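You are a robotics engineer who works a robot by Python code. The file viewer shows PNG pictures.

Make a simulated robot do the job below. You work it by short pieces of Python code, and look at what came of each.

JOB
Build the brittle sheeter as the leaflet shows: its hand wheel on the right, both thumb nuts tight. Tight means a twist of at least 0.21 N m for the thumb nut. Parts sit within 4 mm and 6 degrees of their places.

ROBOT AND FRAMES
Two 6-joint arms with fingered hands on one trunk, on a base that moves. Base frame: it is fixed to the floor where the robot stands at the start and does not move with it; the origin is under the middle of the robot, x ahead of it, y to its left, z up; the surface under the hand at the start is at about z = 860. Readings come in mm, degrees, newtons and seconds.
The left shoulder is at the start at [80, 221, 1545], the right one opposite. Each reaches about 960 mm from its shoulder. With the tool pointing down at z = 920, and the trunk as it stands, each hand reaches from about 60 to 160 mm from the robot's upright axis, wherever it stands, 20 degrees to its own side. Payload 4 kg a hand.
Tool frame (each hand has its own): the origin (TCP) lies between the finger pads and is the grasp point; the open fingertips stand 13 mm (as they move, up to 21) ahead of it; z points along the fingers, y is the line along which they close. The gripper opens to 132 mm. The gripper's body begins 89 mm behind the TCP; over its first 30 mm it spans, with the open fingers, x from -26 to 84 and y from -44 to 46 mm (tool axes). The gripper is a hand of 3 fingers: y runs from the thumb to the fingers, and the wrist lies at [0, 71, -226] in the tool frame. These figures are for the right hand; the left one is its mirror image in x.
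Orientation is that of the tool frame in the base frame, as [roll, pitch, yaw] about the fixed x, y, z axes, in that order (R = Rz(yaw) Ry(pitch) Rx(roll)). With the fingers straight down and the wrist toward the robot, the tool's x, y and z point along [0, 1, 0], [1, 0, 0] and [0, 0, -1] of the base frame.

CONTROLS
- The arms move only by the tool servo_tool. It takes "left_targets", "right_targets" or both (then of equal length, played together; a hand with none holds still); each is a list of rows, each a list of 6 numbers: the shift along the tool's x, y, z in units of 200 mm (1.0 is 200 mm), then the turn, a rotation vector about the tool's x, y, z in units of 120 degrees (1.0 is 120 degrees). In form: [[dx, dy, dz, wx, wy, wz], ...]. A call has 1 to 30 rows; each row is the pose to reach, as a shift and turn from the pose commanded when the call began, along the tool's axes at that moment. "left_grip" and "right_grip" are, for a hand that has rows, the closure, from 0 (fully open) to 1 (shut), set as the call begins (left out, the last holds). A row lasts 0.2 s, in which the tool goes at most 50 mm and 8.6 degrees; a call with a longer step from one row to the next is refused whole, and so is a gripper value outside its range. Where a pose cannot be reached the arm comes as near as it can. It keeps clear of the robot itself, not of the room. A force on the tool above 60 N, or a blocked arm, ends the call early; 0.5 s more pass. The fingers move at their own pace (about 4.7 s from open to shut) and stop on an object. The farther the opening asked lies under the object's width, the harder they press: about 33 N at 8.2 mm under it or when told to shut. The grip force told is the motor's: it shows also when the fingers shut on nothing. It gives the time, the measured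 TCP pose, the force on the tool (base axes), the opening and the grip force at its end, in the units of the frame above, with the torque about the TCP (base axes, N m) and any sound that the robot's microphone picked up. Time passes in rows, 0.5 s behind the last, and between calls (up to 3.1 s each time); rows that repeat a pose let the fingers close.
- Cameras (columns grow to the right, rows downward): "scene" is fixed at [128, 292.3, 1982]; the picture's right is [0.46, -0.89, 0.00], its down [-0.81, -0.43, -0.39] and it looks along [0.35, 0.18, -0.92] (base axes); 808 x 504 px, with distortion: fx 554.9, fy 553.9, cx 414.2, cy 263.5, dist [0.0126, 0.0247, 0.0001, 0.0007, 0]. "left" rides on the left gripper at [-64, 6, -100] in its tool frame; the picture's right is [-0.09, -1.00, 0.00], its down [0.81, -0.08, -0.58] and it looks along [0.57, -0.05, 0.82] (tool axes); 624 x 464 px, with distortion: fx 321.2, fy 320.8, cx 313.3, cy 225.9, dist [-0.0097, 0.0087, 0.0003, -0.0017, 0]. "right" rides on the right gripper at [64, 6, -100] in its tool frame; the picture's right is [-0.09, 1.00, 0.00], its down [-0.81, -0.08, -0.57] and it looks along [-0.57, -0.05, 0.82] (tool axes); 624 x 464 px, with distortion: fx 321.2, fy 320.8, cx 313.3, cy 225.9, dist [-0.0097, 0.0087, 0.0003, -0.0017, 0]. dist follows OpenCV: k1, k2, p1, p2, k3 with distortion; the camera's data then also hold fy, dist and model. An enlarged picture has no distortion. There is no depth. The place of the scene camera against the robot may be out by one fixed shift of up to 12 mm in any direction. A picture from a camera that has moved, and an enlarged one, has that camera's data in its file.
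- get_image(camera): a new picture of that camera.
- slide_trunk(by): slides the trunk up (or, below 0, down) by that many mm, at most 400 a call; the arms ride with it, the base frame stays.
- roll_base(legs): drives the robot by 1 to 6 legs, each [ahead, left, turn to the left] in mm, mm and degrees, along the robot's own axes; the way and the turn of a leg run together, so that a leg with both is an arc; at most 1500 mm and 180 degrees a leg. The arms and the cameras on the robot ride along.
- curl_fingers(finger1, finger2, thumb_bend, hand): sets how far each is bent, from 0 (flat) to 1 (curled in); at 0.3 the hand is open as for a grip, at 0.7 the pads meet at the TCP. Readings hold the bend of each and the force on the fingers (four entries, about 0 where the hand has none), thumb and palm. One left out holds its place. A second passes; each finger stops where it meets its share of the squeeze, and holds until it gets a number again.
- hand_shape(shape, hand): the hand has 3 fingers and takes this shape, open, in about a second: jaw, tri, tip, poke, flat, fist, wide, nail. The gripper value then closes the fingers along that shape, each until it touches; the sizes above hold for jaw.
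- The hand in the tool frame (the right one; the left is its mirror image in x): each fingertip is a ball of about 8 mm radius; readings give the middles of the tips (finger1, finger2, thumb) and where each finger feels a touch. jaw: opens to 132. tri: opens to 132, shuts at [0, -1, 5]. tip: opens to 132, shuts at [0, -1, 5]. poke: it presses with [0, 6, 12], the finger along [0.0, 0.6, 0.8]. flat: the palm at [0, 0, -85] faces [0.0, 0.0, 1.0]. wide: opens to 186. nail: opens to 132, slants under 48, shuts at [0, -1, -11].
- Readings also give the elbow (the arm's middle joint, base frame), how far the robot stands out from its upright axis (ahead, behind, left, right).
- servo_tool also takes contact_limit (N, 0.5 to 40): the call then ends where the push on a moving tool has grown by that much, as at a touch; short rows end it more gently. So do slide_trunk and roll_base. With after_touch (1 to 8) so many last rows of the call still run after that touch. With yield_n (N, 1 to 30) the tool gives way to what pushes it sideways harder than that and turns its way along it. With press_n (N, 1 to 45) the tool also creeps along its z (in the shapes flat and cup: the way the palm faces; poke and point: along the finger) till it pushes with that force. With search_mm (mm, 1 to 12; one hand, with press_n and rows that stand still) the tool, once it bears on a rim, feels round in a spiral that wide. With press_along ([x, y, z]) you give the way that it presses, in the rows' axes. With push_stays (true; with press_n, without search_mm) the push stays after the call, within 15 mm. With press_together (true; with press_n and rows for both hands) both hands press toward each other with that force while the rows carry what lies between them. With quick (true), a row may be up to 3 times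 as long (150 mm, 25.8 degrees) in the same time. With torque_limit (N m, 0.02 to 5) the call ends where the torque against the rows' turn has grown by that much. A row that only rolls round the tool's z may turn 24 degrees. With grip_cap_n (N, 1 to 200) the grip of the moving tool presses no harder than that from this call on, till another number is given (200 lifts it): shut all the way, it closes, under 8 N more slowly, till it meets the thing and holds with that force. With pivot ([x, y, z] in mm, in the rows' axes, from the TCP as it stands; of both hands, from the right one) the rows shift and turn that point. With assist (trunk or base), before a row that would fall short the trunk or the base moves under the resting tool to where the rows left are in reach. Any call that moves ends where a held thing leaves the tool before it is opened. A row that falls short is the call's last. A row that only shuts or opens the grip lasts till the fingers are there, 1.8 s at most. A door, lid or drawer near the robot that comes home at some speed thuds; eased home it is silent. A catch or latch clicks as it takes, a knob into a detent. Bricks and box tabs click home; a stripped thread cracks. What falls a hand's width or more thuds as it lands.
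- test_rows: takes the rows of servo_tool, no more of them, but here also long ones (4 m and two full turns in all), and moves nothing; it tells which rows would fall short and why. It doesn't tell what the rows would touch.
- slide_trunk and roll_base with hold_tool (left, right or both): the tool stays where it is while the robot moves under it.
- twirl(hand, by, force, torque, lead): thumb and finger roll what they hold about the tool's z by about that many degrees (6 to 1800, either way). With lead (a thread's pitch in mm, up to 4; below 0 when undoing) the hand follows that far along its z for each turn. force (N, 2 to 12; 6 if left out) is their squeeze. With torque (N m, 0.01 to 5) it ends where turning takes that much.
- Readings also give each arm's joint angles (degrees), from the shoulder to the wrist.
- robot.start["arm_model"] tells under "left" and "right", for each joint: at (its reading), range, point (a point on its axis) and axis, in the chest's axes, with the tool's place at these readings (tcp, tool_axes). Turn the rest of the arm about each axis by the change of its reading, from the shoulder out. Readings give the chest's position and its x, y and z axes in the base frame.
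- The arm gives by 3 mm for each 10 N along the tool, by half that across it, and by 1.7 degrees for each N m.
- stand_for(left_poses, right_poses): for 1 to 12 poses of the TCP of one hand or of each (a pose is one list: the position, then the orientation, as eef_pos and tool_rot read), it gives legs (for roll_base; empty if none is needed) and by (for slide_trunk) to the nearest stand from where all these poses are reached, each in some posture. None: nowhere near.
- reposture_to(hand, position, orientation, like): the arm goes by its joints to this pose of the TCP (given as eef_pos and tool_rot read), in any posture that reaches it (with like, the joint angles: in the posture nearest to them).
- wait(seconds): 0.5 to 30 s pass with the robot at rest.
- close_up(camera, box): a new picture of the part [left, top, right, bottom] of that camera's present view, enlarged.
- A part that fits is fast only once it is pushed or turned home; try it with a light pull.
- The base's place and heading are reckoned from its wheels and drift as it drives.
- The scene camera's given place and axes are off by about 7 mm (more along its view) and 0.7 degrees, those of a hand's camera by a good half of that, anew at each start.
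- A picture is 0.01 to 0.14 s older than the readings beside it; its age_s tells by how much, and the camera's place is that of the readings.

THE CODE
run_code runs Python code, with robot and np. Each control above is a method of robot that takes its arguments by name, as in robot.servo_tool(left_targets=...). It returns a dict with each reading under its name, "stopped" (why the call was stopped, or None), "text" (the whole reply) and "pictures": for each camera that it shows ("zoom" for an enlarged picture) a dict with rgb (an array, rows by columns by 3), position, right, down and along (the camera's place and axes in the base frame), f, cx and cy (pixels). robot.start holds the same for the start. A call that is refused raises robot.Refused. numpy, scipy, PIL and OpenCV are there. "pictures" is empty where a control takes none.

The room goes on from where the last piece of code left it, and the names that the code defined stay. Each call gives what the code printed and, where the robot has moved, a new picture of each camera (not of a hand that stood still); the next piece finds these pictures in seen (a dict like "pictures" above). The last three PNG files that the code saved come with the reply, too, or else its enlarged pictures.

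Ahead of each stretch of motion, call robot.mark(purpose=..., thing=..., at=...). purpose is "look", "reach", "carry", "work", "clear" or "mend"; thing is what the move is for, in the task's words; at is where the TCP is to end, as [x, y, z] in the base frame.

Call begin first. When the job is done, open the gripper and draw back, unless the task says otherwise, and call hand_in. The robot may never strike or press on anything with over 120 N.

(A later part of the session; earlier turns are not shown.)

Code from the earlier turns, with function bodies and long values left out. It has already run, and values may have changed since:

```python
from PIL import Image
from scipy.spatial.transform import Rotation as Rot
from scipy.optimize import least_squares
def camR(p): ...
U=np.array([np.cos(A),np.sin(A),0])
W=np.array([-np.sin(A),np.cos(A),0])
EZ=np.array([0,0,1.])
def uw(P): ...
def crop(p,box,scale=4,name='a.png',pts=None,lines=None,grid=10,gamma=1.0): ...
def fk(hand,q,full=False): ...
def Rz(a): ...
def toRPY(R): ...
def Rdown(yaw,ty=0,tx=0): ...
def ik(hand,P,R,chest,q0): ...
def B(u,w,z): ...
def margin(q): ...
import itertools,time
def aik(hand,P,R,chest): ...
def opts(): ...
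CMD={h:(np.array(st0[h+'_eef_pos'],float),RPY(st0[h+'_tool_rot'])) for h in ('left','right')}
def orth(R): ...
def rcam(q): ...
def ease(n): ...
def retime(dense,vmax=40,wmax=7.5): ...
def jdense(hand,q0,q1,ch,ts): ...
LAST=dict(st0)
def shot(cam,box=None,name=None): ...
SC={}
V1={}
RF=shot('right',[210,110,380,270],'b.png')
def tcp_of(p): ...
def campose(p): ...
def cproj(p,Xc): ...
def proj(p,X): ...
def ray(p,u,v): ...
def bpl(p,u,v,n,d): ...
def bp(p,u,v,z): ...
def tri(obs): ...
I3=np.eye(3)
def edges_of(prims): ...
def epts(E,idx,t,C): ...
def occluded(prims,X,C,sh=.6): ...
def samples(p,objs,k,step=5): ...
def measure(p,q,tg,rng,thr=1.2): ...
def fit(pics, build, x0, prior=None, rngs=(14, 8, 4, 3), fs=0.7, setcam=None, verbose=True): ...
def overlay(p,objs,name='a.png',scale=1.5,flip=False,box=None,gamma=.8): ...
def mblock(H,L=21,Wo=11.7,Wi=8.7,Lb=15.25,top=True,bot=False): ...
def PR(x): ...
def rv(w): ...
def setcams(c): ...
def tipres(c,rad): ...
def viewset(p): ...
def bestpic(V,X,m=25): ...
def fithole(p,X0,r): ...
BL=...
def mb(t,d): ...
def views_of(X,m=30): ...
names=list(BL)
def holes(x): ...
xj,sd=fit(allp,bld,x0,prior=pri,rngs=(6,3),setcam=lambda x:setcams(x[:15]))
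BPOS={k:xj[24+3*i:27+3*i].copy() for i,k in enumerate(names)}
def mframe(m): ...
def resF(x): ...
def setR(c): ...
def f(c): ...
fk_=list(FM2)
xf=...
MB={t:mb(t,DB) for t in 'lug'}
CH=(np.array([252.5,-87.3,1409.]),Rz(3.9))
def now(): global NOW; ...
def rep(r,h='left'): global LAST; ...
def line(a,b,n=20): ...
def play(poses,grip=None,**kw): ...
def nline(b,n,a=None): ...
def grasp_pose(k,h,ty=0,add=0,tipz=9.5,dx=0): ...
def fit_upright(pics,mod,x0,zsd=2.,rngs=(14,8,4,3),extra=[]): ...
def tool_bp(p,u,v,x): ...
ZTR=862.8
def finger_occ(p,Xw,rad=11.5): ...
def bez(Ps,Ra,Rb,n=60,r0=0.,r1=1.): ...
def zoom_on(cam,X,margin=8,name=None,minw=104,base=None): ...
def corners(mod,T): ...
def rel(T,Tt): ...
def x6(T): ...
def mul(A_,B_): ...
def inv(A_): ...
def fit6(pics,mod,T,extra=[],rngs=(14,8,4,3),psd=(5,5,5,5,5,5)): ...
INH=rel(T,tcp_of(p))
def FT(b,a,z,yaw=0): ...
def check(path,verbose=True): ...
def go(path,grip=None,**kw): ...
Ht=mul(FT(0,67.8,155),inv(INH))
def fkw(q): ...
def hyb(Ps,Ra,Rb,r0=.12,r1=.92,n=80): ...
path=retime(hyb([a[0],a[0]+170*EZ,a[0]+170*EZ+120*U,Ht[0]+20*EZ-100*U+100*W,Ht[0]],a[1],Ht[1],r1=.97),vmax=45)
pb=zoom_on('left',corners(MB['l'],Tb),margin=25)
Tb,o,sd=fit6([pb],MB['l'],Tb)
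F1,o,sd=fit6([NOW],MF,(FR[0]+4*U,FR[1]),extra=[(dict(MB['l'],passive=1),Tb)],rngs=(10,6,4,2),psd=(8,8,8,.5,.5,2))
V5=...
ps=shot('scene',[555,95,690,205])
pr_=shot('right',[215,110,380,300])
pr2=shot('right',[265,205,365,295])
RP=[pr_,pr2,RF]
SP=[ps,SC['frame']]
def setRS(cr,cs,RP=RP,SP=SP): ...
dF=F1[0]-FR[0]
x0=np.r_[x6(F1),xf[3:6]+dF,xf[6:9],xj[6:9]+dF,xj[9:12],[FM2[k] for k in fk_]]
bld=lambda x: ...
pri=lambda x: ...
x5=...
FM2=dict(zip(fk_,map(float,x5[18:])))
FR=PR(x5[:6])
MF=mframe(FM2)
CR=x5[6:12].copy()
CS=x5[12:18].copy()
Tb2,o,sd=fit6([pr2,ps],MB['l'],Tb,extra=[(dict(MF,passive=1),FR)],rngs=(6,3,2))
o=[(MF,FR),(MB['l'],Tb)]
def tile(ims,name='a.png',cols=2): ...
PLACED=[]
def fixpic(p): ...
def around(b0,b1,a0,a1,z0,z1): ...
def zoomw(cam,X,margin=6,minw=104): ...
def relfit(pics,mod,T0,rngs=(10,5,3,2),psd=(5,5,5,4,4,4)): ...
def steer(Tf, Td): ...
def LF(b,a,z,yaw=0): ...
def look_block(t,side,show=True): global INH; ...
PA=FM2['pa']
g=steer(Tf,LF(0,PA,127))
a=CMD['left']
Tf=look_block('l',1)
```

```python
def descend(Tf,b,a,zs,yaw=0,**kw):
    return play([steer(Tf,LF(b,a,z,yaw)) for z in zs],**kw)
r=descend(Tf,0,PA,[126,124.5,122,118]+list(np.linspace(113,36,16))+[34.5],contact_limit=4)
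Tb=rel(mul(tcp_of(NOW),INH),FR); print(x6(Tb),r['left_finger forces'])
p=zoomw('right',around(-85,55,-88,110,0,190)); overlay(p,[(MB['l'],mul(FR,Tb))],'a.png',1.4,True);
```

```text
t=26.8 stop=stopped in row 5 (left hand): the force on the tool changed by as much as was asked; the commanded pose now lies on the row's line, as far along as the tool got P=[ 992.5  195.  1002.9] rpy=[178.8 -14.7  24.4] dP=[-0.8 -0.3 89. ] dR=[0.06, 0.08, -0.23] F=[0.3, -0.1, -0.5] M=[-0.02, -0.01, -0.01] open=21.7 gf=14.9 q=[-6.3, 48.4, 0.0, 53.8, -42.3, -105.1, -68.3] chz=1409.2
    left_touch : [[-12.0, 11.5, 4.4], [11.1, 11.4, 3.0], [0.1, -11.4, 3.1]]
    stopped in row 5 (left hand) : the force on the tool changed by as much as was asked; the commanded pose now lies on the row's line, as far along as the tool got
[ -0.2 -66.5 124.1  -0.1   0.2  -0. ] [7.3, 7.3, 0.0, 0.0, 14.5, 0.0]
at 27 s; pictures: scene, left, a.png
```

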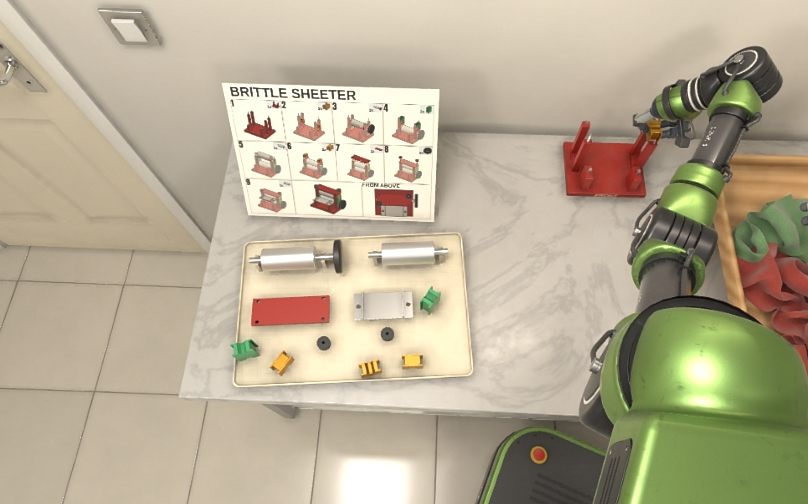

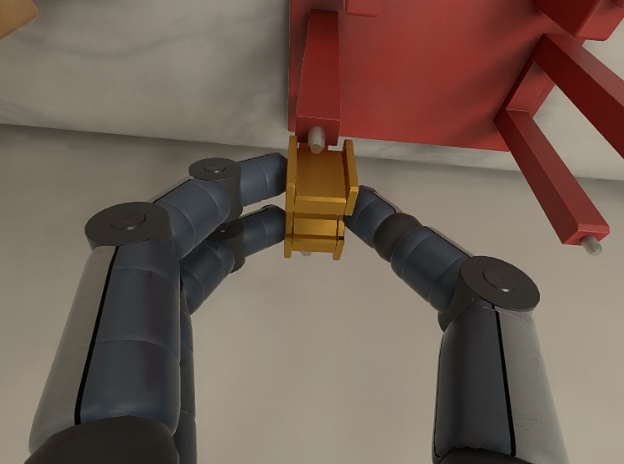

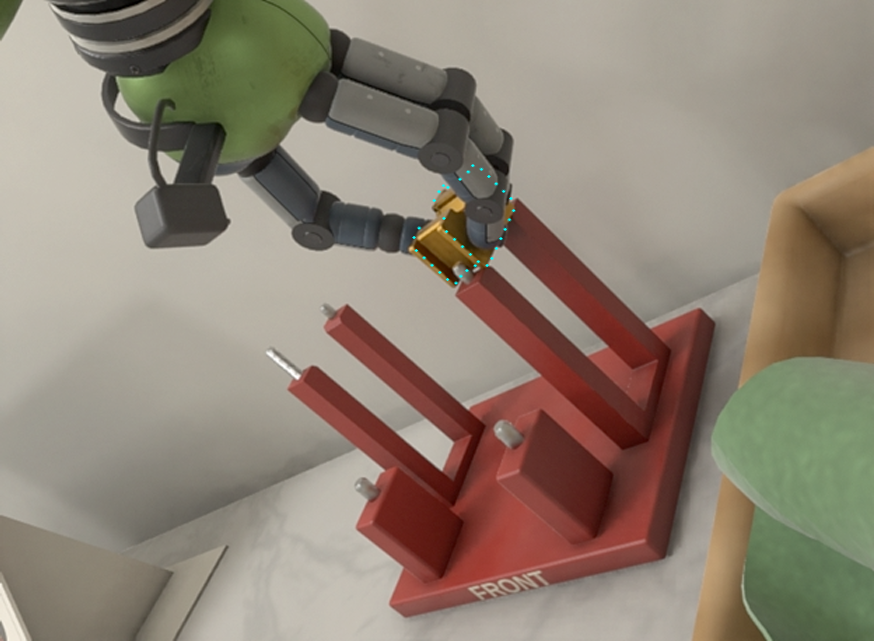

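```python
T0=mul(tcp_of(NOW),INH); Tb,o,sd=fit6([NOW],MB['l'],T0,rngs=(6,4,2)); INH=rel(Tb,tcp_of(NOW))
Tf=look_block('l',1); print(LAST['left_fingertips'])
```

```text
fit n=62 med=0.21 inl=0.97
fit n=2039 med=0.22 inl=0.96
cam offs [-0.21, 0.12, -0.89, -0.03, 0.03, -0.01] [0.3, -1.0, 0.2] [0.0, 0.1, -0.1, 0.0, -0.0, 0.0]
part in frame (b,-a,z,yaw,roll,pitch) [-0.48, -66.12, 123.71, -0.63, -2.56, -0.11] sd [0.09, 0.08, 0.1, 0.16, 0.26, 0.1]
[[-12.1, 16.8, 4.5], [12.0, 16.8, 4.7], [-0.1, -18.6, 2.5]]
at 27 s; pictures: a.png
```

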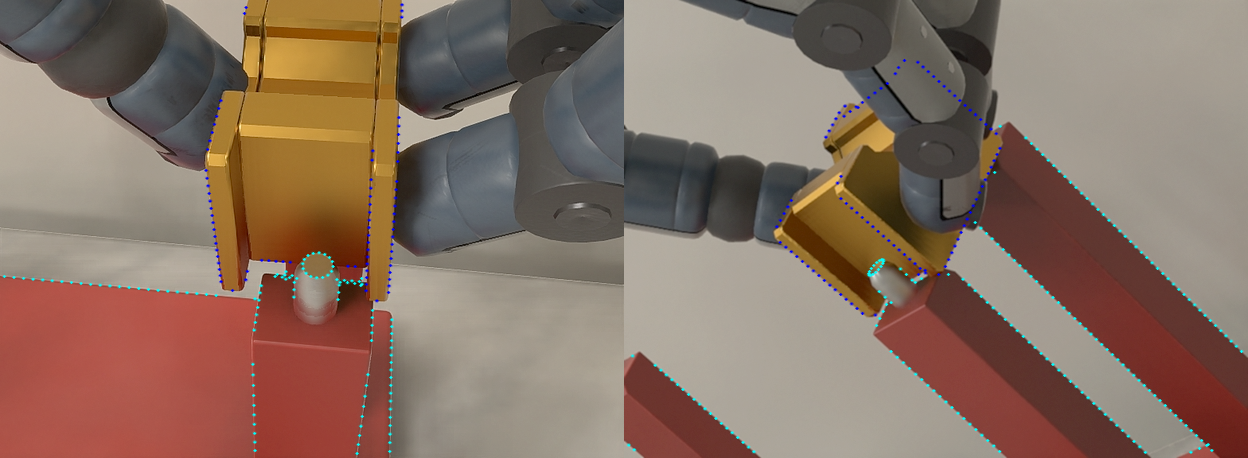

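```python
r=descend(Tf,0,PA,[124.8,124.8])
Tf=look_block('l',1,False)
```

```text
t=27.8 stop=None P=[ 994.1  192.3 1002.9] rpy=[-178.8  -14.6   24.5] dP=[ 0.2 -0.8 -1. ] dR=[-0.21, -0.07, 0.06] F=[-0.2, 0.3, -2.7] M=[-0.02, 0.01, 0.03] open=21.8 gf=15.3 q=[-7.2, 50.2, 0.0, 50.1, -44.2, -105.4, -67.0] chz=1409.3
    left_touch : [[-12.1, 11.9, 3.8], [11.1, 11.3, 3.9], [-0.1, -11.9, 2.7]]
fit n=2037 med=0.22 inl=0.95
cam offs [-0.03, 0.53, 0.52, -0.08, 0.04, -0.08] [0.2, -0.4, -0.6] [0.1, 0.1, -0.1, -0.0, -0.0, 0.0]
part in frame (b,-a,z,yaw,roll,pitch) [0.08, -68.1, 124.97, 0.04, 0.14, 0.26] sd [0.09, 0.08, 0.11, 0.17, 0.26, 0.1]
at 28 s; pictures: scene, 300_zoom.png, 302_zoom.png, 304_zoom.png
```

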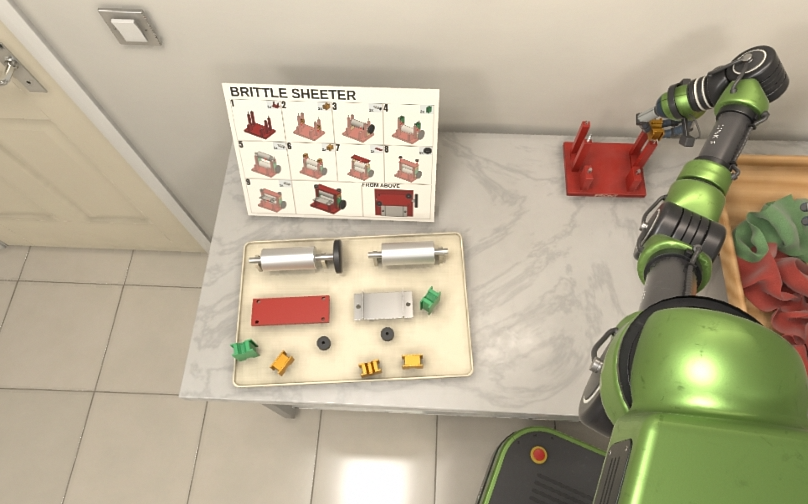

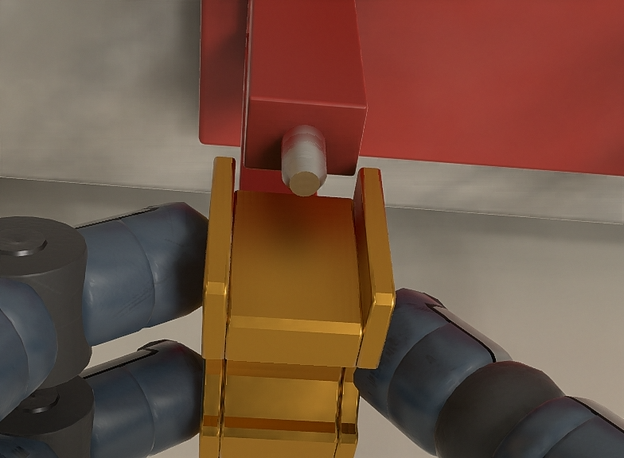

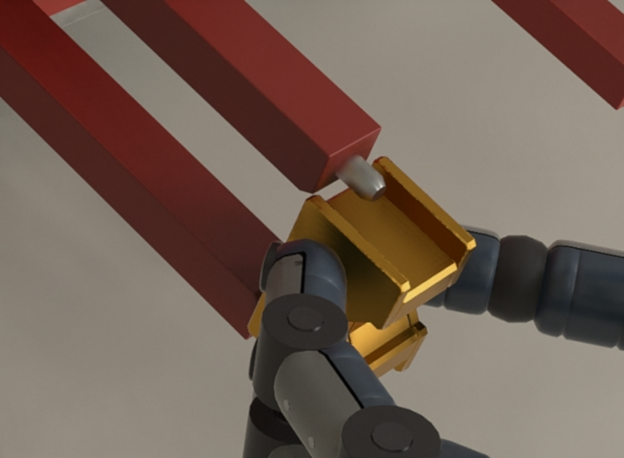

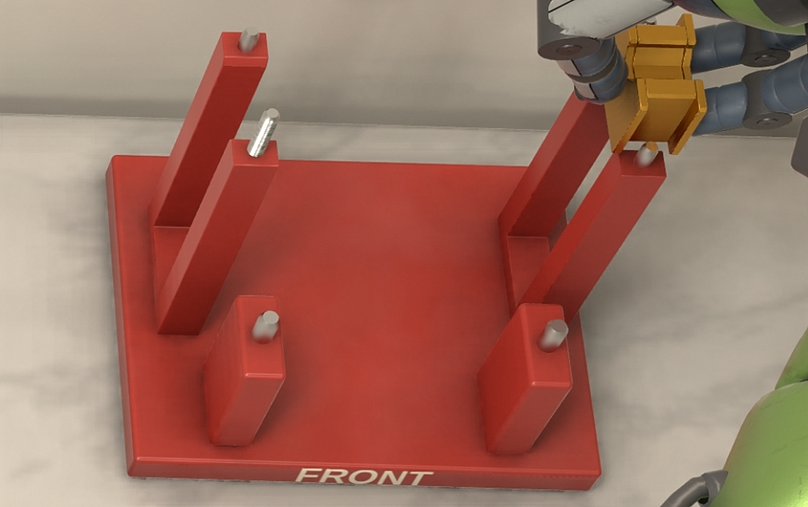

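```python
r=descend(Tf,0,PA+.35,[123.5,122,119]+list(np.linspace(114,36,17))+[34.5],contact_limit=4)
Tb=rel(mul(tcp_of(NOW),INH),FR); print(x6(Tb),r['left_finger forces'])
p=zoomw('right',around(-85,55,-88,110,0,190)); overlay(p,[(MB['l'],mul(FR,Tb))],'a.png',1.2,True);
```

```text
t=33.5 stop=None P=[994.  192.9 913.1] rpy=[-178.8  -14.9   24.4] dP=[ 0.8 -0.1 -0.4] dR=[-0.06, -0.11, 0.07] F=[0.6, 0.3, -1.4] M=[0.0, 0.03, -0.02] open=21.8 gf=14.8 q=[-7.2, 51.7, 0.0, 32.0, -42.5, -93.0, -55.2] chz=1409.3
    left_touch : [[-11.6, 11.6, 4.1], [10.8, 11.7, 3.8], [-0.5, -12.2, 3.0]]
[  0.8 -67.9  34.5   0.1   0.2  -0.2] [6.9, 7.0, 0.0, 0.1, 13.9, 0.0]
at 33 s; pictures: scene, left, a.png
```

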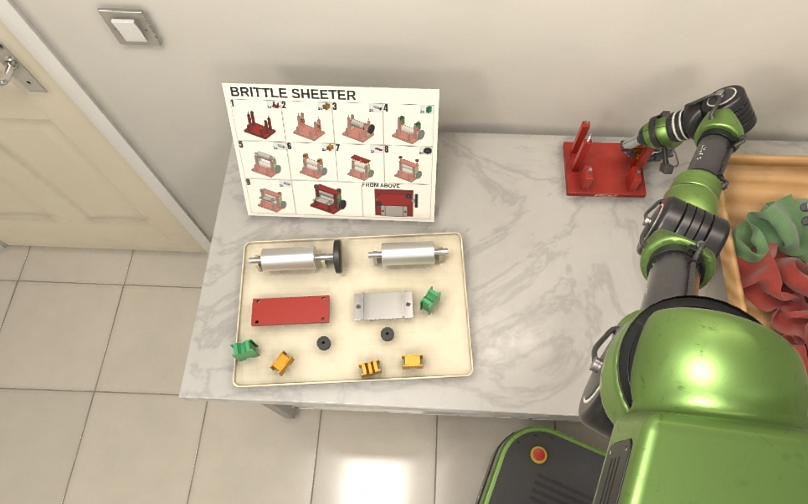

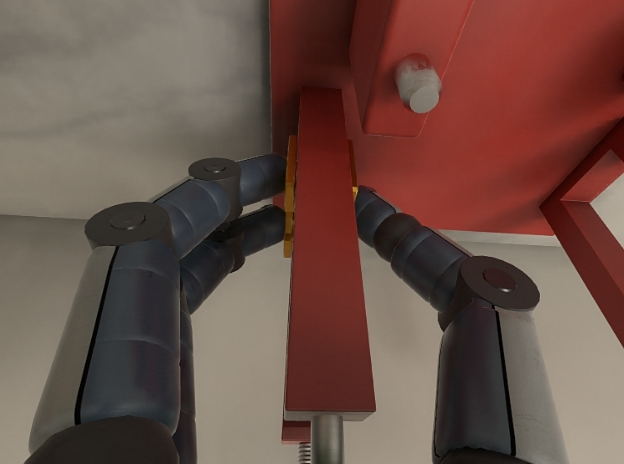

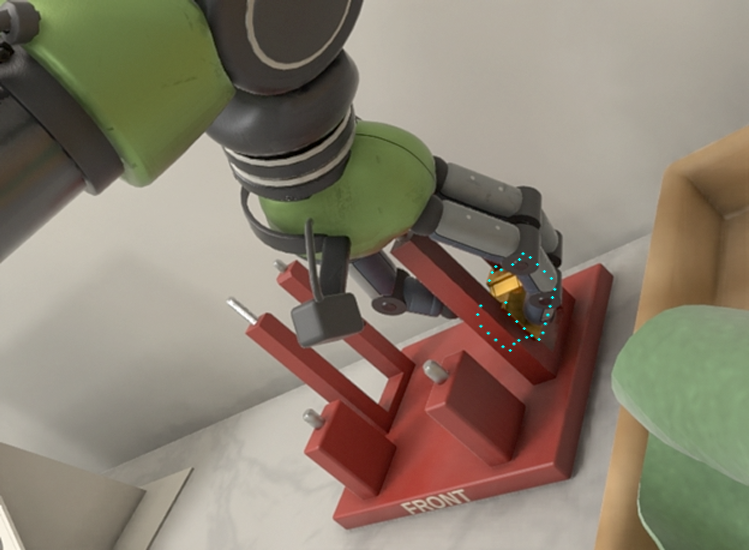

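```python
robot.mark(purpose='clear',thing='first lower bearing block',at=(CMD['left'][0]+130*EZ).tolist())
r=play([CMD['left']]*2,grip=0.715)
PLACED.append((MB['l'],LF(0,PA,FM2['hs'])))
for ty in (0,4,6,8): print(ty,aik('left',FT(0,-PA,50)[0],Rdown(204.6,ty),CH),aik('left',FT(0,-PA,175)[0],Rdown(204.6,ty),CH),aik('left',*grasp_pose('lowB',16.5,ty,tipz=4.3),CH))
p=zoomw('right',around(-40,40,50,90,0,70)); overlay(p,[(MB['l'],mul(FR,PLACED[-1][1]))],'a.png',1,True);
```

```text
t=34.8 stop=None P=[994.4 192.5 913.2] rpy=[-178.8  -14.9   24.4] dP=[ 1.1 -0.5 -0.3] dR=[-0.05, -0.09, 0.06] F=[-0.9, -0.6, -0.4] M=[0.03, -0.02, 0.0] open=37.7 gf=0.0 q=[-7.3, 52.0, 0.0, 31.4, -42.5, -92.8, -55.0] chz=1409.3
    left_mean force : [-0.06, -0.12, -0.55]
0 [ 18.6  47.4   0.   41.1  40.  -87.6  90.7] [  18.7   48.8    0.    59.5   41.2 -102.7  103.5] [ 98.6  -6.8   0.  116.5  34.3 -88.2 124.3]
4 [ 18.7  53.4   0.   29.5  40.2 -86.4  89.6] [  18.7   52.1    0.    52.9   41.5 -103.3  104.1] [ 99.9  -4.7   0.  114.3  36.5 -91.4 125.8]
6 None [  18.7   54.     0.    49.2   41.5 -103.4  104.1] [100.5  -3.7   0.  113.1  37.6 -92.8 126.6]
8 None [  18.8   56.     0.    45.    41.6 -103.3  104.1] [101.1  -2.6   0.  111.8  38.7 -94.2 127.4]
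at 35 s; pictures: scene, left, a.png
```

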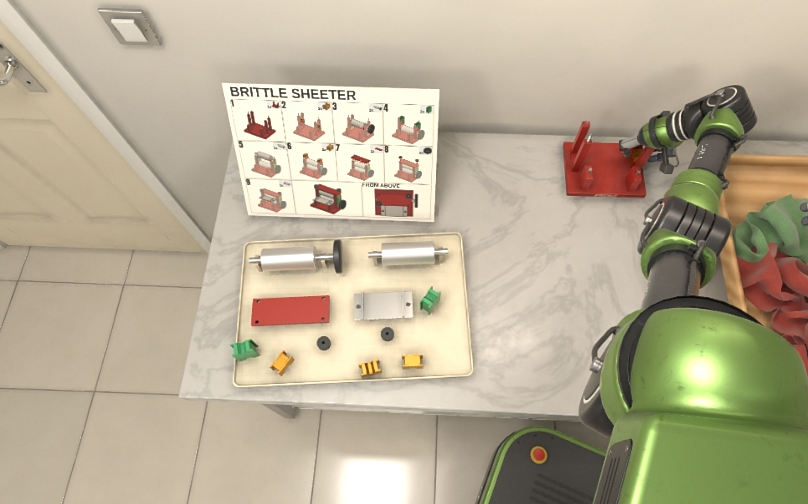

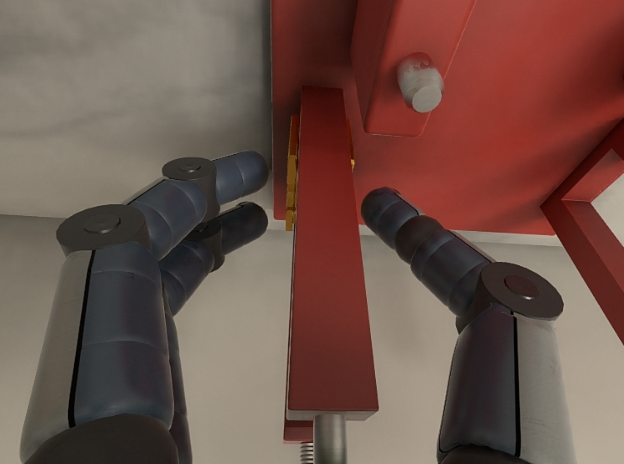

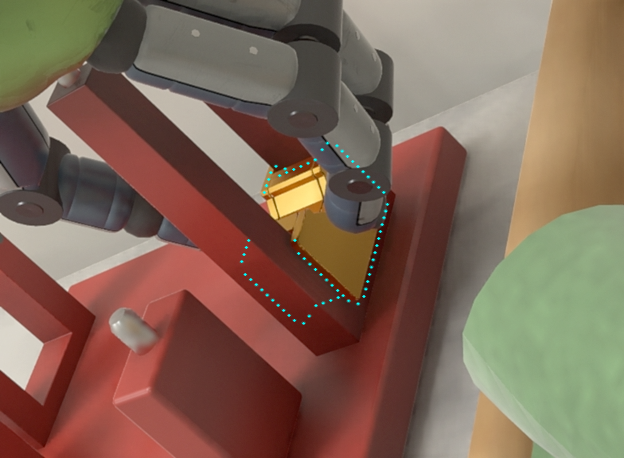

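```python
def split_go(path,grip=None,marks=None,**kw):
    n=int(np.ceil(len(path)/30)); m=int(np.ceil(len(path)/n))
    for j,i in enumerate(range(0,len(path),m)):
        if marks and j<len(marks) and marks[j]: robot.mark(**marks[j])
        r=play(path[i:i+m],grip if i==0 else None,**kw)
        if r['stopped']: raise RuntimeError('stopped: '+str(r['stopped']))
    return r
def hand_pts(T,op=40):
    y=op/2+8; pts=[]
    for x,s in ((-12,1),(12,1),(0,-1)):
        J=np.array([[x,s*y,5],[x,s*(24+.57*y),-14],[x,s*(45+.14*y),-47],[x,s*33,-95]])
        pts+=[(a+(b-a)*u,r) for a,b,r in zip(J[:-1],J[1:],(8.5,11,12)) for u in (0,.33,.66)]
    pts+=[(np.array([0,yy,-112.]),27) for yy in (-18,18)]+[(np.array([-70,6,-108.]),17),(np.array([-42,6,-118.]),10),(np.array([0,25,-170.]),36),(np.array([0,71,-226.]),55)]
    return np.array([T[0]+T[1]@p for p,_ in pts]),np.array([r for _,r in pts])
def sdist(prims,X):
    d=np.full(len(X),1e9)
    for pr in prims:
        if pr[0]=='box':
            lo,hi=np.minimum(pr[1],pr[2]),np.maximum(pr[1],pr[2]); d=np.minimum(d,np.linalg.norm(np.maximum(0,np.maximum(lo-X,X-hi)),axis=1))
        elif pr[0]=='cyl':
            _,k,c,lo,hi,r=pr[:6]; ij=[(k+1)%3,(k+2)%3]
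            d=np.minimum(d,np.hypot(np.maximum(0,np.linalg.norm(X[:,ij]-np.array(c,float)[ij],axis=1)-r),np.maximum(0,np.maximum(lo-X[:,k],X[:,k]-hi))))
    return d
ROOM={'leaflet':(dict(prims=[('box',[800,195,860],[1000,640,960]),('box',[860,195,860],[1000,640,1130])]),(np.zeros(3),Rz(25))),
      'wall':(dict(prims=[('box',[1090,-2000,0],[1200,2000,3000])]),(np.zeros(3),Rz(25))),
      'table':(dict(prims=[('box',[400,-2000,0],[1200,700,863])]),(np.zeros(3),Rz(25)))}
ONTRAY={k:(MB[BL[k][2]],PR([*BPOS[k][:2],ZTR,BPOS[k][2]])) for k in names if k!='lowA'}
ONTRAY['rollers']=(dict(prims=[('box',[665,170,860],[750,600,940])]),(np.zeros(3),Rz(25)))
def clearance(path,op=40,held=None,skip=()):
    obs={**ROOM,**ONTRAY,'frame':(MF,FR),**{f'placed{i}':(m,mul(FR,T)) for i,(m,T) in enumerate(PLACED)}}; out={}
    dense=[x for a,b in zip([CMD['left']]+path[:-1],path) for x in line(a,b,4)[1:]]
    for i,T in enumerate(dense):
        X,r=hand_pts(T,op)
        if held is not None: X=corners(held,mul(T,INH)); r=np.zeros(len(X))
        for k,(m,(P,R)) in obs.items():
            d=(sdist(m['prims'],(X-P)@R)-r).min()
            if k not in skip and d<min(25,out.get(k,(99,))[0]): out[k]=(round(float(d),1),i//4)
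    print('clearance',out); return out
G=grasp_pose('lowB',16.5,3,tipz=4.0,dx=-3.5); a=CMD['left']; Hh=G[0]+30*EZ
path=retime(hyb([a[0],a[0]+150*EZ,a[0]+170*EZ-100*U,B(650,-50,1030),B(560,250,1040),Hh+100*EZ,Hh],a[1],G[1],r0=.2,r1=.95),vmax=45,wmax=8.3)
print([uw(p) for p,_ in path[::5]]); check(path); clearance(path);
```

```text
[array([ 981.5, -244.9,  923.9]), array([ 903.4, -208.1, 1033.8]), array([ 811.7, -131.5, 1047.6]), array([ 722.8,  -32.6, 1044.8]), array([ 655.9,   56.5, 1037.3]), array([ 604.3,  133.9, 1028. ]), array([ 559.5,  206. , 1015.5]), array([516.2, 277.9, 993.4]), array([482.2, 329.7, 941.6])]
43 rows; margin -4.9 at 24 [  36.3  -26.8    0.   151.9    5.1 -104.6   54.1] | left hand would fall short: row 13, 14, 15, 16, 17, 18, 19, 20, 21, 22, 23, 24, 25, 26, 27, 28, 29, 30 (row 13: joint 3 at its end (1 is at the shoulder); short by 9.0 mm and 3.0 degrees; another posture of the arm reaches the last pose; with assist the robot looks for a place from which the rows ar
clearance {'frame': (7.2, 3), 'placed0': (7.9, 0), 'lowB': (16.1, 42)}
at 35 s; pictures: scene
```

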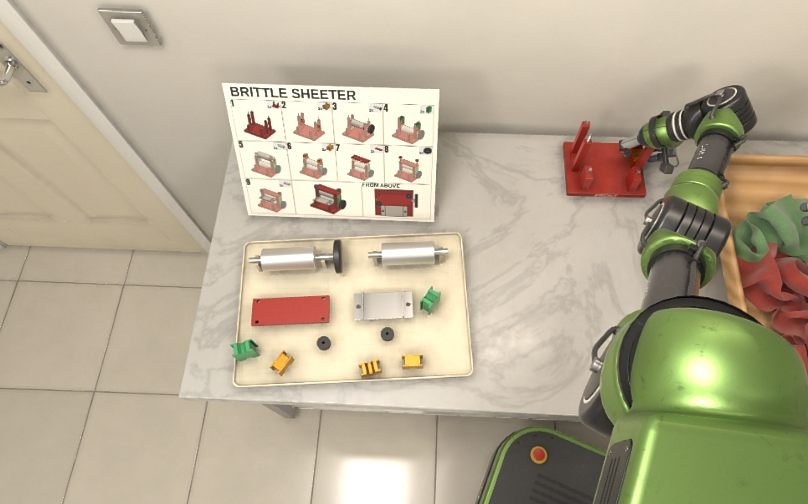

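```python
def ikx(T,q0=None):
    q,e=ik('left',T[0]+4*EZ,T[1],CH,q0 if q0 is not None else aik('left',*T,CH)); return q
def sst(t): t=np.clip(t,0,1); return t*t*(3-2*t)
def swing(A_,dA,B_,dB,ovA=.5,ovB=.5,n=120,bump=None,RA=None,RB=None):
    Au=(A_[0]+dA,A_[1] if RA is None else RA); Bu=(B_[0]+dB,B_[1] if RB is None else RB)
    qa=np.array([ikx(T) for T in line(A_,Au,8)]); qb=np.array([ikx(T) for T in line(Bu,B_,8)])
    at=lambda Q,s:np.array([np.interp(s*8,np.arange(9),Q[:,k]) for k in range(7)])
    tA=.12+np.linalg.norm(dA)/600; tB=.12+np.linalg.norm(dB)/600; t1=tA*(1-ovA); t2=t1+1-tB*ovB; Tt=t2+tB; out=[]
    la,lb=line(A_,Au,1),line(Bu,B_,1)
    for t in np.linspace(0,Tt,n+1):
        s1=np.sin(np.pi/2*min(1,t/tA)); s2=sst(t-t1); s3=1-np.cos(np.pi/2*np.clip((t-t2)/tB,0,1))
        q=at(qa,s1)+(qb[0]-qa[-1])*s2+at(qb,s3)-qb[0]
        if bump is not None: q=q+np.array(bump)*np.sin(np.pi*s2)
        P,R=fkw(q); eA=A_[0]+dA*s1-fkw(at(qa,s1))[0]; eB=B_[0]+dB*(1-s3)-fkw(at(qb,s3))[0]
        out.append((P+eA*(1-s2)+eB*s2,R))
    out[0]=A_; out[-1]=B_; return out
path=retime(swing(a,125*EZ-25*U,(Hh,G[1]),50*EZ,ovA=.35),vmax=45,wmax=8.3)
print([uw(p) for p,_ in path[::5]]); check(path); clearance(path);
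```

```text
[array([ 979.7, -244.9,  923.6]), array([ 987. , -183.9, 1028.4]), array([1019.2,  -21.7, 1016.5]), array([ 987.2,  147.2, 1010. ]), array([894.7, 290.6, 999.3]), array([764.1, 380.1, 981.7]), array([630.1, 404.6, 962.9]), array([525.5, 374.4, 954.7]), array([479.1, 333.4, 922.1])]
42 rows; margin 3.5 at 4 [  -4.4   45.7    0.    63.5  -43.7 -111.5  -66.1] | every row is in reach
clearance {'frame': (9.6, 0), 'placed0': (7.8, 0), 'leaflet': (-27.0, 19), 'rollers': (-0.5, 30), 'lowB': (16.1, 41)}
at 35 s; pictures: scene
```

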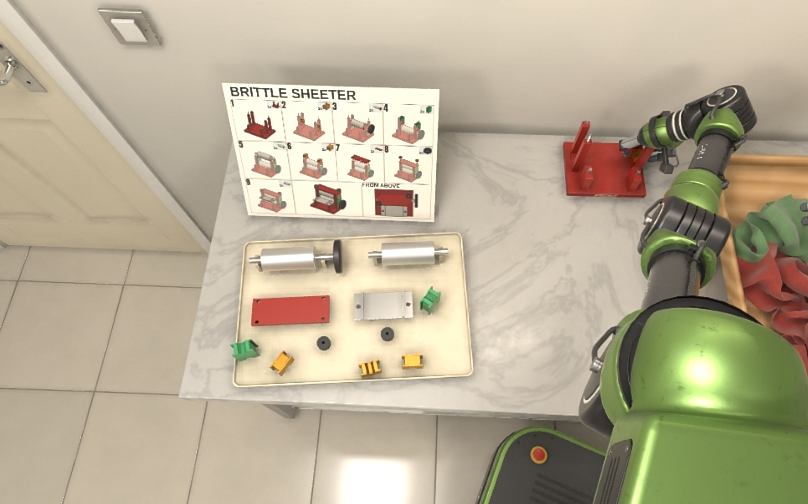

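```python
import io,contextlib
def quiet(f,*a,**k):
    with contextlib.redirect_stdout(io.StringIO()): return f(*a,**k)
def plan(B_,dA,dB,op=40,held=None,ovA=.35,ovB=.5,vmax=45,wmax=8.3,near=(),RA=None,RB=None,b6=(0,),zmin=None):
    best=None; A_=CMD['left']
    for k,up,w6 in itertools.product((0,10,20,28),(0,8,16),b6):
        path=retime(swing(A_,dA,B_,dB,ovA,ovB,80,[0,-k,0,1.35*k+up,0,w6,0],RA,RB),vmax,wmax)
        m=min(margin(aik('left',*T,CH)) for T in path); c=quiet(clearance,path,op)
        if held is not None:
            for kk,v in quiet(clearance,path,op,held).items(): c[kk]=min(v,c.get(kk,v))
        pen=sum(max(0,(6 if (kk in near or kk.startswith(('frame','placed','table'))) else 22)-v[0]) for kk,v in c.items())*30+max(0,3-m)*100
        cost=sum(np.linalg.norm(a[0]-b[0]) for a,b in zip(path[:-1],path[1:]))+pen+3*len(path)
        if best is None or cost<best[0]: best=(cost,path,(k,up,w6),pen,c)
    path=best[1]; print('bump',best[2],'pen',round(best[3]),best[4],[uw(p).round().astype(int).tolist() for p,_ in path[::5]]); ok=check(path)
    return path,(ok and best[3]<150)
path,ok=plan((Hh,G[1]),125*EZ-25*U,50*EZ,near=('lowB',))
```

```text
bump (28, 8, 0) pen 195 {'frame': (-0.5, 7), 'placed0': (7.8, 0), 'lowB': (16.1, 41)} [[980, -245, 924], [971, -183, 1025], [951, -28, 1029], [865, 115, 1060], [746, 219, 1084], [636, 281, 1074], [555, 312, 1031], [504, 326, 983], [479, 333, 922]]
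42 rows; margin 3.5 at 4 [  -4.6   43.1    0.    67.9  -43.8 -111.5  -66.5] | every row is in reach
at 35 s; pictures: scene
```

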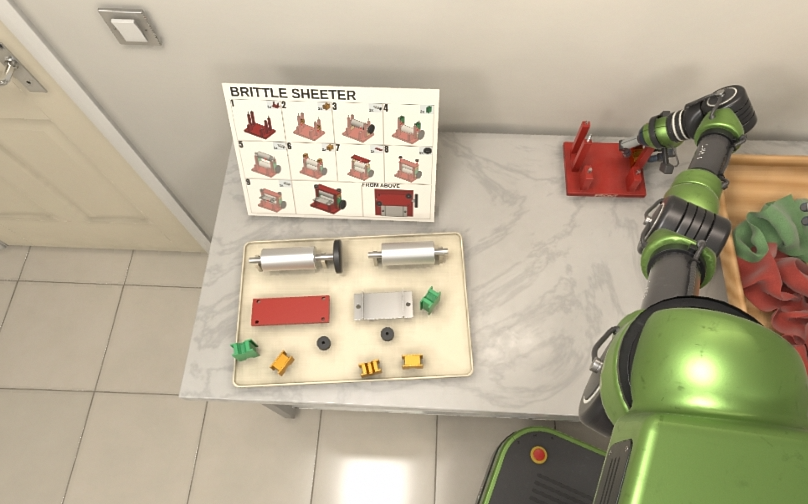

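```python
def curve(d,s): return np.array([d[0]*s**2.5,d[1]*s**2.5,d[2]*(s if not np.any(d[:2]) else 1-(1-s)**1.3)])
def swing(A_,dA,B_,dB,ovA=.5,ovB=.5,n=120,bump=None,RA=None,RB=None):
    la=line(A_,(A_[0],A_[1] if RA is None else RA),8); lb=line((B_[0],B_[1] if RB is None else RB),B_,8)
    key=(A_[0].tobytes(),dA.tobytes(),B_[0].tobytes(),dB.tobytes(),la[-1][1].tobytes(),lb[0][1].tobytes(),B_[1].tobytes())
    if swing.key!=key:
        swing.key=key; swing.q=(np.array([ikx((A_[0]+curve(dA,i/8),la[i][1])) for i in range(9)]),np.array([ikx((B_[0]+curve(dB,1-i/8),lb[i][1])) for i in range(9)]))
    qa,qb=swing.q
    at=lambda Q,s:np.array([np.interp(s*8,np.arange(9),Q[:,k]) for k in range(7)])
    tA=.12+np.linalg.norm(dA)/600; tB=.12+np.linalg.norm(dB)/600; t1=tA*(1-ovA); t2=t1+1-tB*ovB; Tt=t2+tB; out=[]
    for t in np.linspace(0,Tt,n+1):
        s1=np.sin(np.pi/2*min(1,t/tA)); s2=sst(t-t1); s3=min(1,1-np.cos(np.pi/2*np.clip((t-t2)/tB,0,1)))
        q=at(qa,s1)+(qb[0]-qa[-1])*s2+at(qb,s3)-qb[0]
        if bump is not None: q=q+np.array(bump)*np.sin(np.pi*s2)
        P,R=fkw(q); eA=A_[0]+curve(dA,s1)-fkw(at(qa,s1))[0]; eB=B_[0]+curve(dB,1-s3)-fkw(at(qb,s3))[0]
        out.append((P+eA*(1-s2)+eB*s2,R))
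    out[0]=A_; out[-1]=B_; return out
swing.key=None
def look_tray(k,show=True):
    m,T=ONTRAY[k]; x0=np.r_[T[0],toRPY(T[1])[2]]
    x,o=fit_upright([NOW],m,x0,rngs=(6,3)); p=zoom_on('left',corners(m,PR(x)),base=NOW); x,o=fit_upright([p],m,x,rngs=(8,4,3))
    print(k,'was',x0,'now',x); overlay(p,o,'a.png',.7,True); BPOS[k]=x[[0,1,3]]; ONTRAY[k]=(m,PR(x)); return x
path,ok=plan((Hh,G[1]),135*EZ-70*U,50*EZ,near=('lowB',))
if ok:
    robot.mark(purpose='reach',thing='second lower bearing block',at=G[0].tolist())
    r=split_go(path); x=look_tray('lowB')
```

```text
bump (28, 0, 0) pen 355 {'frame': (9.6, 0), 'placed0': (7.8, 0), 'lowB': (16.1, 42)} [[982, -245, 924], [920, -200, 1034], [902, -46, 1019], [829, 93, 1034], [729, 197, 1050], [631, 262, 1043], [556, 297, 1012], [508, 316, 977], [479, 333, 944]]
43 rows; margin -0.5 at 4 [  -8.5   38.7    0.    77.7  -48.  -115.5  -75.1] | every row is in reach
at 35 s; pictures: scene
```

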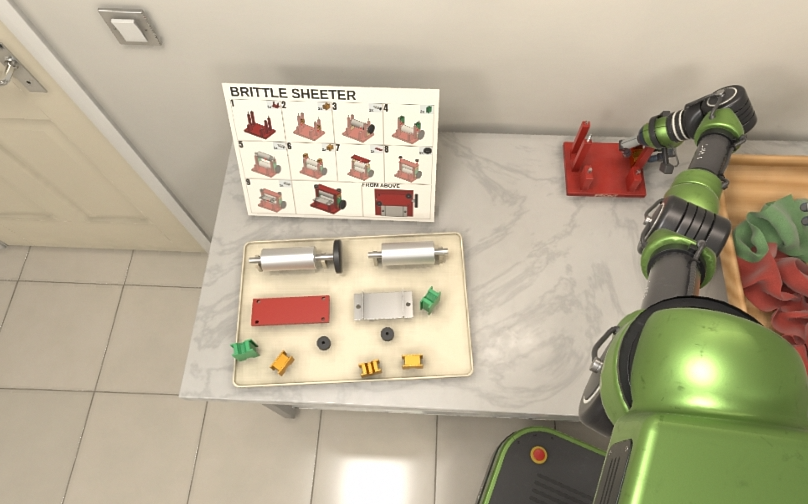

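```python
def ty_(R,a): return R@Rot.from_euler('y',a,degrees=True).as_matrix()
def tx_(R,a): return R@Rot.from_euler('x',a,degrees=True).as_matrix()
path,ok=plan((Hh,G[1]),130*EZ-65*U,50*EZ,near=('lowB',),RA=ty_(CMD['left'][1],14))
if ok:
    robot.mark(purpose='reach',thing='second lower bearing block',at=G[0].tolist())
    r=split_go(path); x=look_tray('lowB')
```

```text
bump (28, 0, 0) pen 0 {'frame': (9.6, 0), 'placed0': (7.8, 0), 'lowB': (16.1, 41)} [[982, -245, 924], [922, -195, 1034], [891, -32, 1032], [806, 107, 1052], [702, 204, 1064], [609, 262, 1048], [542, 294, 1010], [501, 316, 973], [479, 333, 922]]
42 rows; margin 3.1 at 25 [  56.6  -13.5    0.   143.9    2.2 -105.3   55.4] | every row is in reach
t=40.2 stop=None P=[ 548.7  479.9 1062.7] rpy=[114.3   2.6 165. ] dP=[-1.3 -1.8 -1.7] dR=[0.3, 0.18, -0.01] F=[0.3, 0.0, -0.1] M=[0.05, 0.0, -0.01] open=37.7 gf=0.0 q=[40.4, -11.8, 0.0, 140.9, -11.0, -105.2, 26.2] chz=1409.6
t=44.9 stop=None P=[293.6 501.4 914. ] rpy=[-179.9   -3.1  -48.6] dP=[ 0.4 -3.3  0.7] dR=[-0.04, -0.11, 0.2] F=[-0.7, 0.1, 0.5] M=[0.0, 0.02, 0.03] open=37.7 gf=0.0 q=[100.8, -4.2, 0.0, 118.3, 36.6, -94.8, 127.5] chz=1409.6
fit n=49 med=0.40 inl=0.94
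fit n=186 med=0.39 inl=0.77
lowB was [296.1 502.2 862.8 -48.8] now [298.7 501.5 863.9 -48.8]
at 45 s; pictures: scene, left, a.png
```

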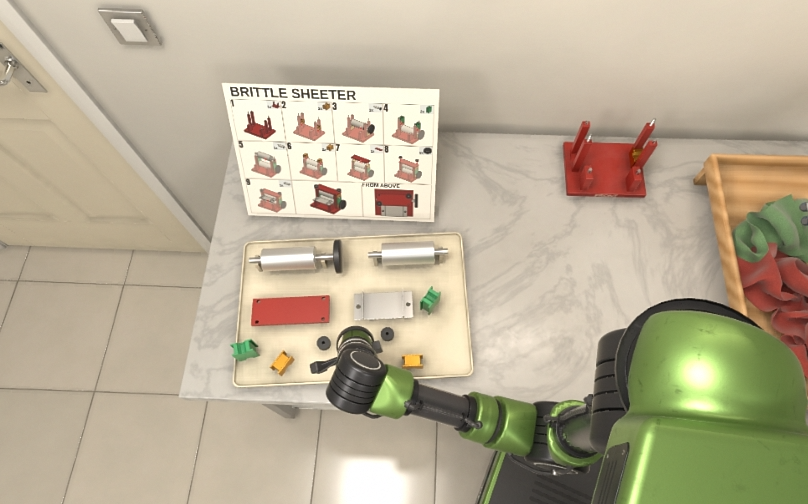

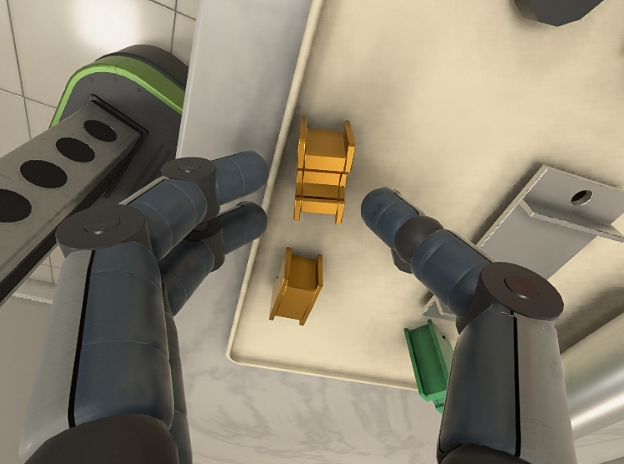

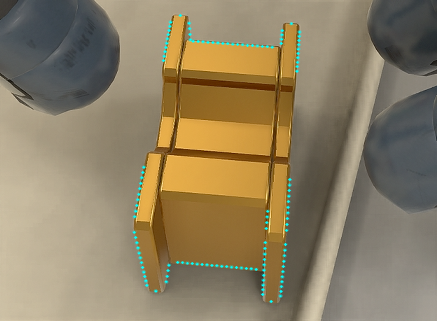

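```python
p=NOW; C=campose(p)[0]; n=np.cross(ray(p,316,5),ray(p,234,335)); n/=np.linalg.norm(n)
for q in [(250,75.5),(100,68.5),(340,79)]: print('V1',bpl(V1['full'],*q,n,n@C))
pz=V1['low']; crop(pz,[0,0,624,120],1.5,'a.png',grid=20)
for q in [(20,23),(600,38)]: print('V1z',bpl(pz,*q,n,n@C), rel((bpl(pz,*q,n,n@C),I3),ONTRAY['lowB'][1])[0])
```

```text
V1 [219.2 598.  863.8]
V1 [305.5 448.6 855.4]
V1 [169.1 684.8 867.2]
V1z [299.6 458.5 864.1] [ 33.  -27.7   0.2]
V1z [232.2 575.4 865.6] [-99.3  -1.4   1.7]
at 45 s; pictures: a.png
```

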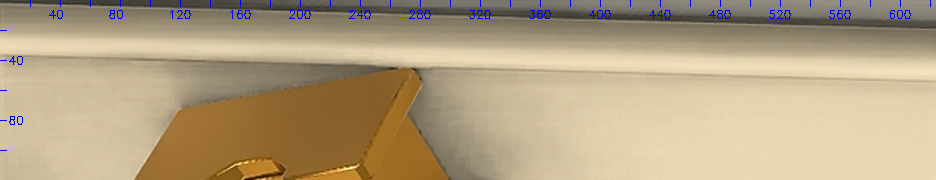

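```python
def sync(): CMD['left']=now()
def pick_block(k,h,ty,dx=0,add=0,cap=15):
    global INH,ZTR
    m,T=ONTRAY[k]; R=Rdown(BPOS[k][2]+add,ty); G=(T[0]+h*EZ+Rz(BPOS[k][2]+add)@[dx,0,0]-R@[0,-.3,4.0],R); sync(); a=CMD['left']
    r=play(retime(bez([a[0],G[0]+.6*(a[0][2]-G[0][2])*EZ,G[0]],a[1],G[1],r1=.6),vmax=10))
    x=look_tray(k); e=rel(PR(x),tcp_of(NOW))[0]-rel(T,G)[0]; print('centring error',e)
    if np.abs(e).max()>2.5 or r['stopped']: raise RuntimeError('not centred')
    r=play([(CMD['left'][0]+R@e*(np.abs(e).max()>1),CMD['left'][1])]*4,grip=1.0,grip_cap_n=cap); print(r['left_finger forces'])
    p=zoom_on('left',corners(m,PR(x)),base=NOW); T,o,sd=fit6([p],m,PR(x)); overlay(p,o,'a.png',.7,True); print(x6(T)); INH=rel(T,tcp_of(p)); del ONTRAY[k]; sync()
    if not 18<r['left_opening']<24: raise RuntimeError('no grip')
pick_block('lowB',17,3,dx=-3.5,cap=18)
Ht=mul(FT(0,-PA,152,180),inv(INH))
path,ok=plan(Ht,70*EZ,12*EZ,op=23,held=MB['l'],near=('upA',)); print(ok)
```

```text
t=46.6 stop=None P=[295.6 505.3 883.9] rpy=[179.8  -3.  -48.6] dP=[-0.4  1.2 -1. ] dR=[-0.15, 0.14, 0.16] F=[-0.5, -1.6, 5.9] M=[-0.14, 0.07, -0.02] open=38.3 gf=0.1 q=[100.2, -4.9, 0.0, 114.3, 36.2, -90.7, 125.1] chz=1410.4
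    left_touch : [None, [12.9, 25.6, 13.7], None]
fit n=35 med=0.46 inl=0.83
fit n=149 med=0.30 inl=0.89
lowB was [298.7 501.5 863.9 -48.8] now [298.7 503.1 861.  -48.8]
centring error [-0.1 -0.6  2. ]
t=48.0 stop=None P=[295.  503.7 885.4] rpy=[179.7  -3.  -48.6] dP=[-1.4 -0.8  2.5] dR=[-0.17, 0.26, 0.18] F=[-2.6, -3.0, 8.1] M=[-0.1, 0.21, 0.06] open=24.9 gf=5.2 q=[100.0, -5.0, 0.0, 114.3, 35.8, -90.5, 125.0] chz=1410.3
    left_mean force : [-2.37, -2.8, 9.07]
    left_touch : [[-11.3, 20.2, 12.5], [10.4, 13.9, 6.5], None]
[7.8, 1.4, 0.0, 0.1, 0.1, 0.1]
fit n=93 med=0.46 inl=0.81
[301.8 500.3 853.5 -48.    0.7   6.1]
Traceback (most recent call last):
  File "code57", line 12, in <module>
    pick_block('lowB',17,3,dx=-3.5,cap=18)
    ~~~~~~~~~~^^^^^^^^^^^^^^^^^^^^^^^^^^^^
  File "code57", line 11, in pick_block
    if not 18<r['left_opening']<24: raise RuntimeError('no grip')
                                    ^^^^^^^^^^^^^^^^^^^^^^^^^^^^^
RuntimeError: no grip
at 48 s; pictures: scene, left, a.png
```

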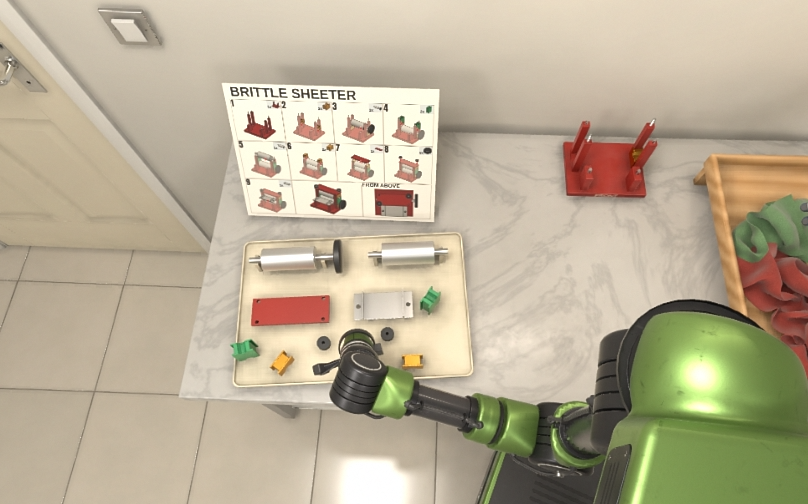

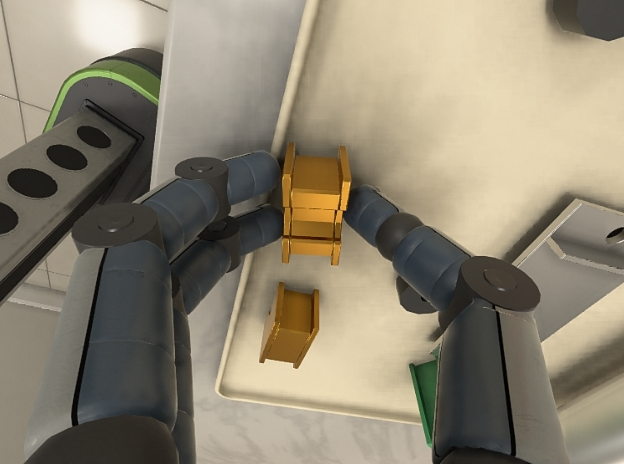

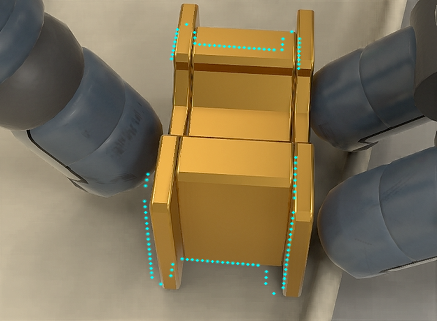

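```python
r=play([(CMD['left'][0]+3.2*EZ,CMD['left'][1])]*3); print(r['left_finger forces'],r['left_fingertips'])
T0=mul(tcp_of(NOW),(np.array([2.4,0,23.5]),Rdown(0,3).T))
T,o,sd=fit6([NOW],MB['l'],T0,rngs=(5,3),psd=(3,3,3,1,1,1)); p=zoom_on('left',corners(MB['l'],T),base=NOW); T,o,sd=fit6([p],MB['l'],T,rngs=(6,4,3)); overlay(p,o,'a.png',1,True); INH=rel(T,tcp_of(p)); print(x6(T),INH[0])
```

```text
t=49.0 stop=None P=[295.  503.6 885.6] rpy=[179.7  -3.  -48.6] dP=[-0.1 -0.  -2.8] dR=[-0.07, -0.03, -0.02] F=[-4.3, -3.7, 0.6] M=[-0.01, 0.14, -0.05] open=23.8 gf=17.9 q=[100.0, -5.1, 0.0, 114.5, 35.9, -90.6, 125.1] chz=1409.9
    left_mean force : [-4.6, -3.16, 1.55]
    left_touch : [[-8.8, 20.7, 11.8], [11.3, 12.9, 4.1], [-0.3, -8.7, 3.1]]
[10.9, 8.4, 0.0, 0.0, 12.1, 0.0] [[-12.3, 20.5, 4.7], [12.3, 18.6, 4.4], [-0.1, -14.7, 2.1]]
fit n=44 med=0.64 inl=0.68
fit n=104 med=0.31 inl=0.81
[298.3 503.  865.6 -46.2   4.    0. ] [ 1.6 -2.2 20.1]
at 49 s; pictures: scene, a.png
```

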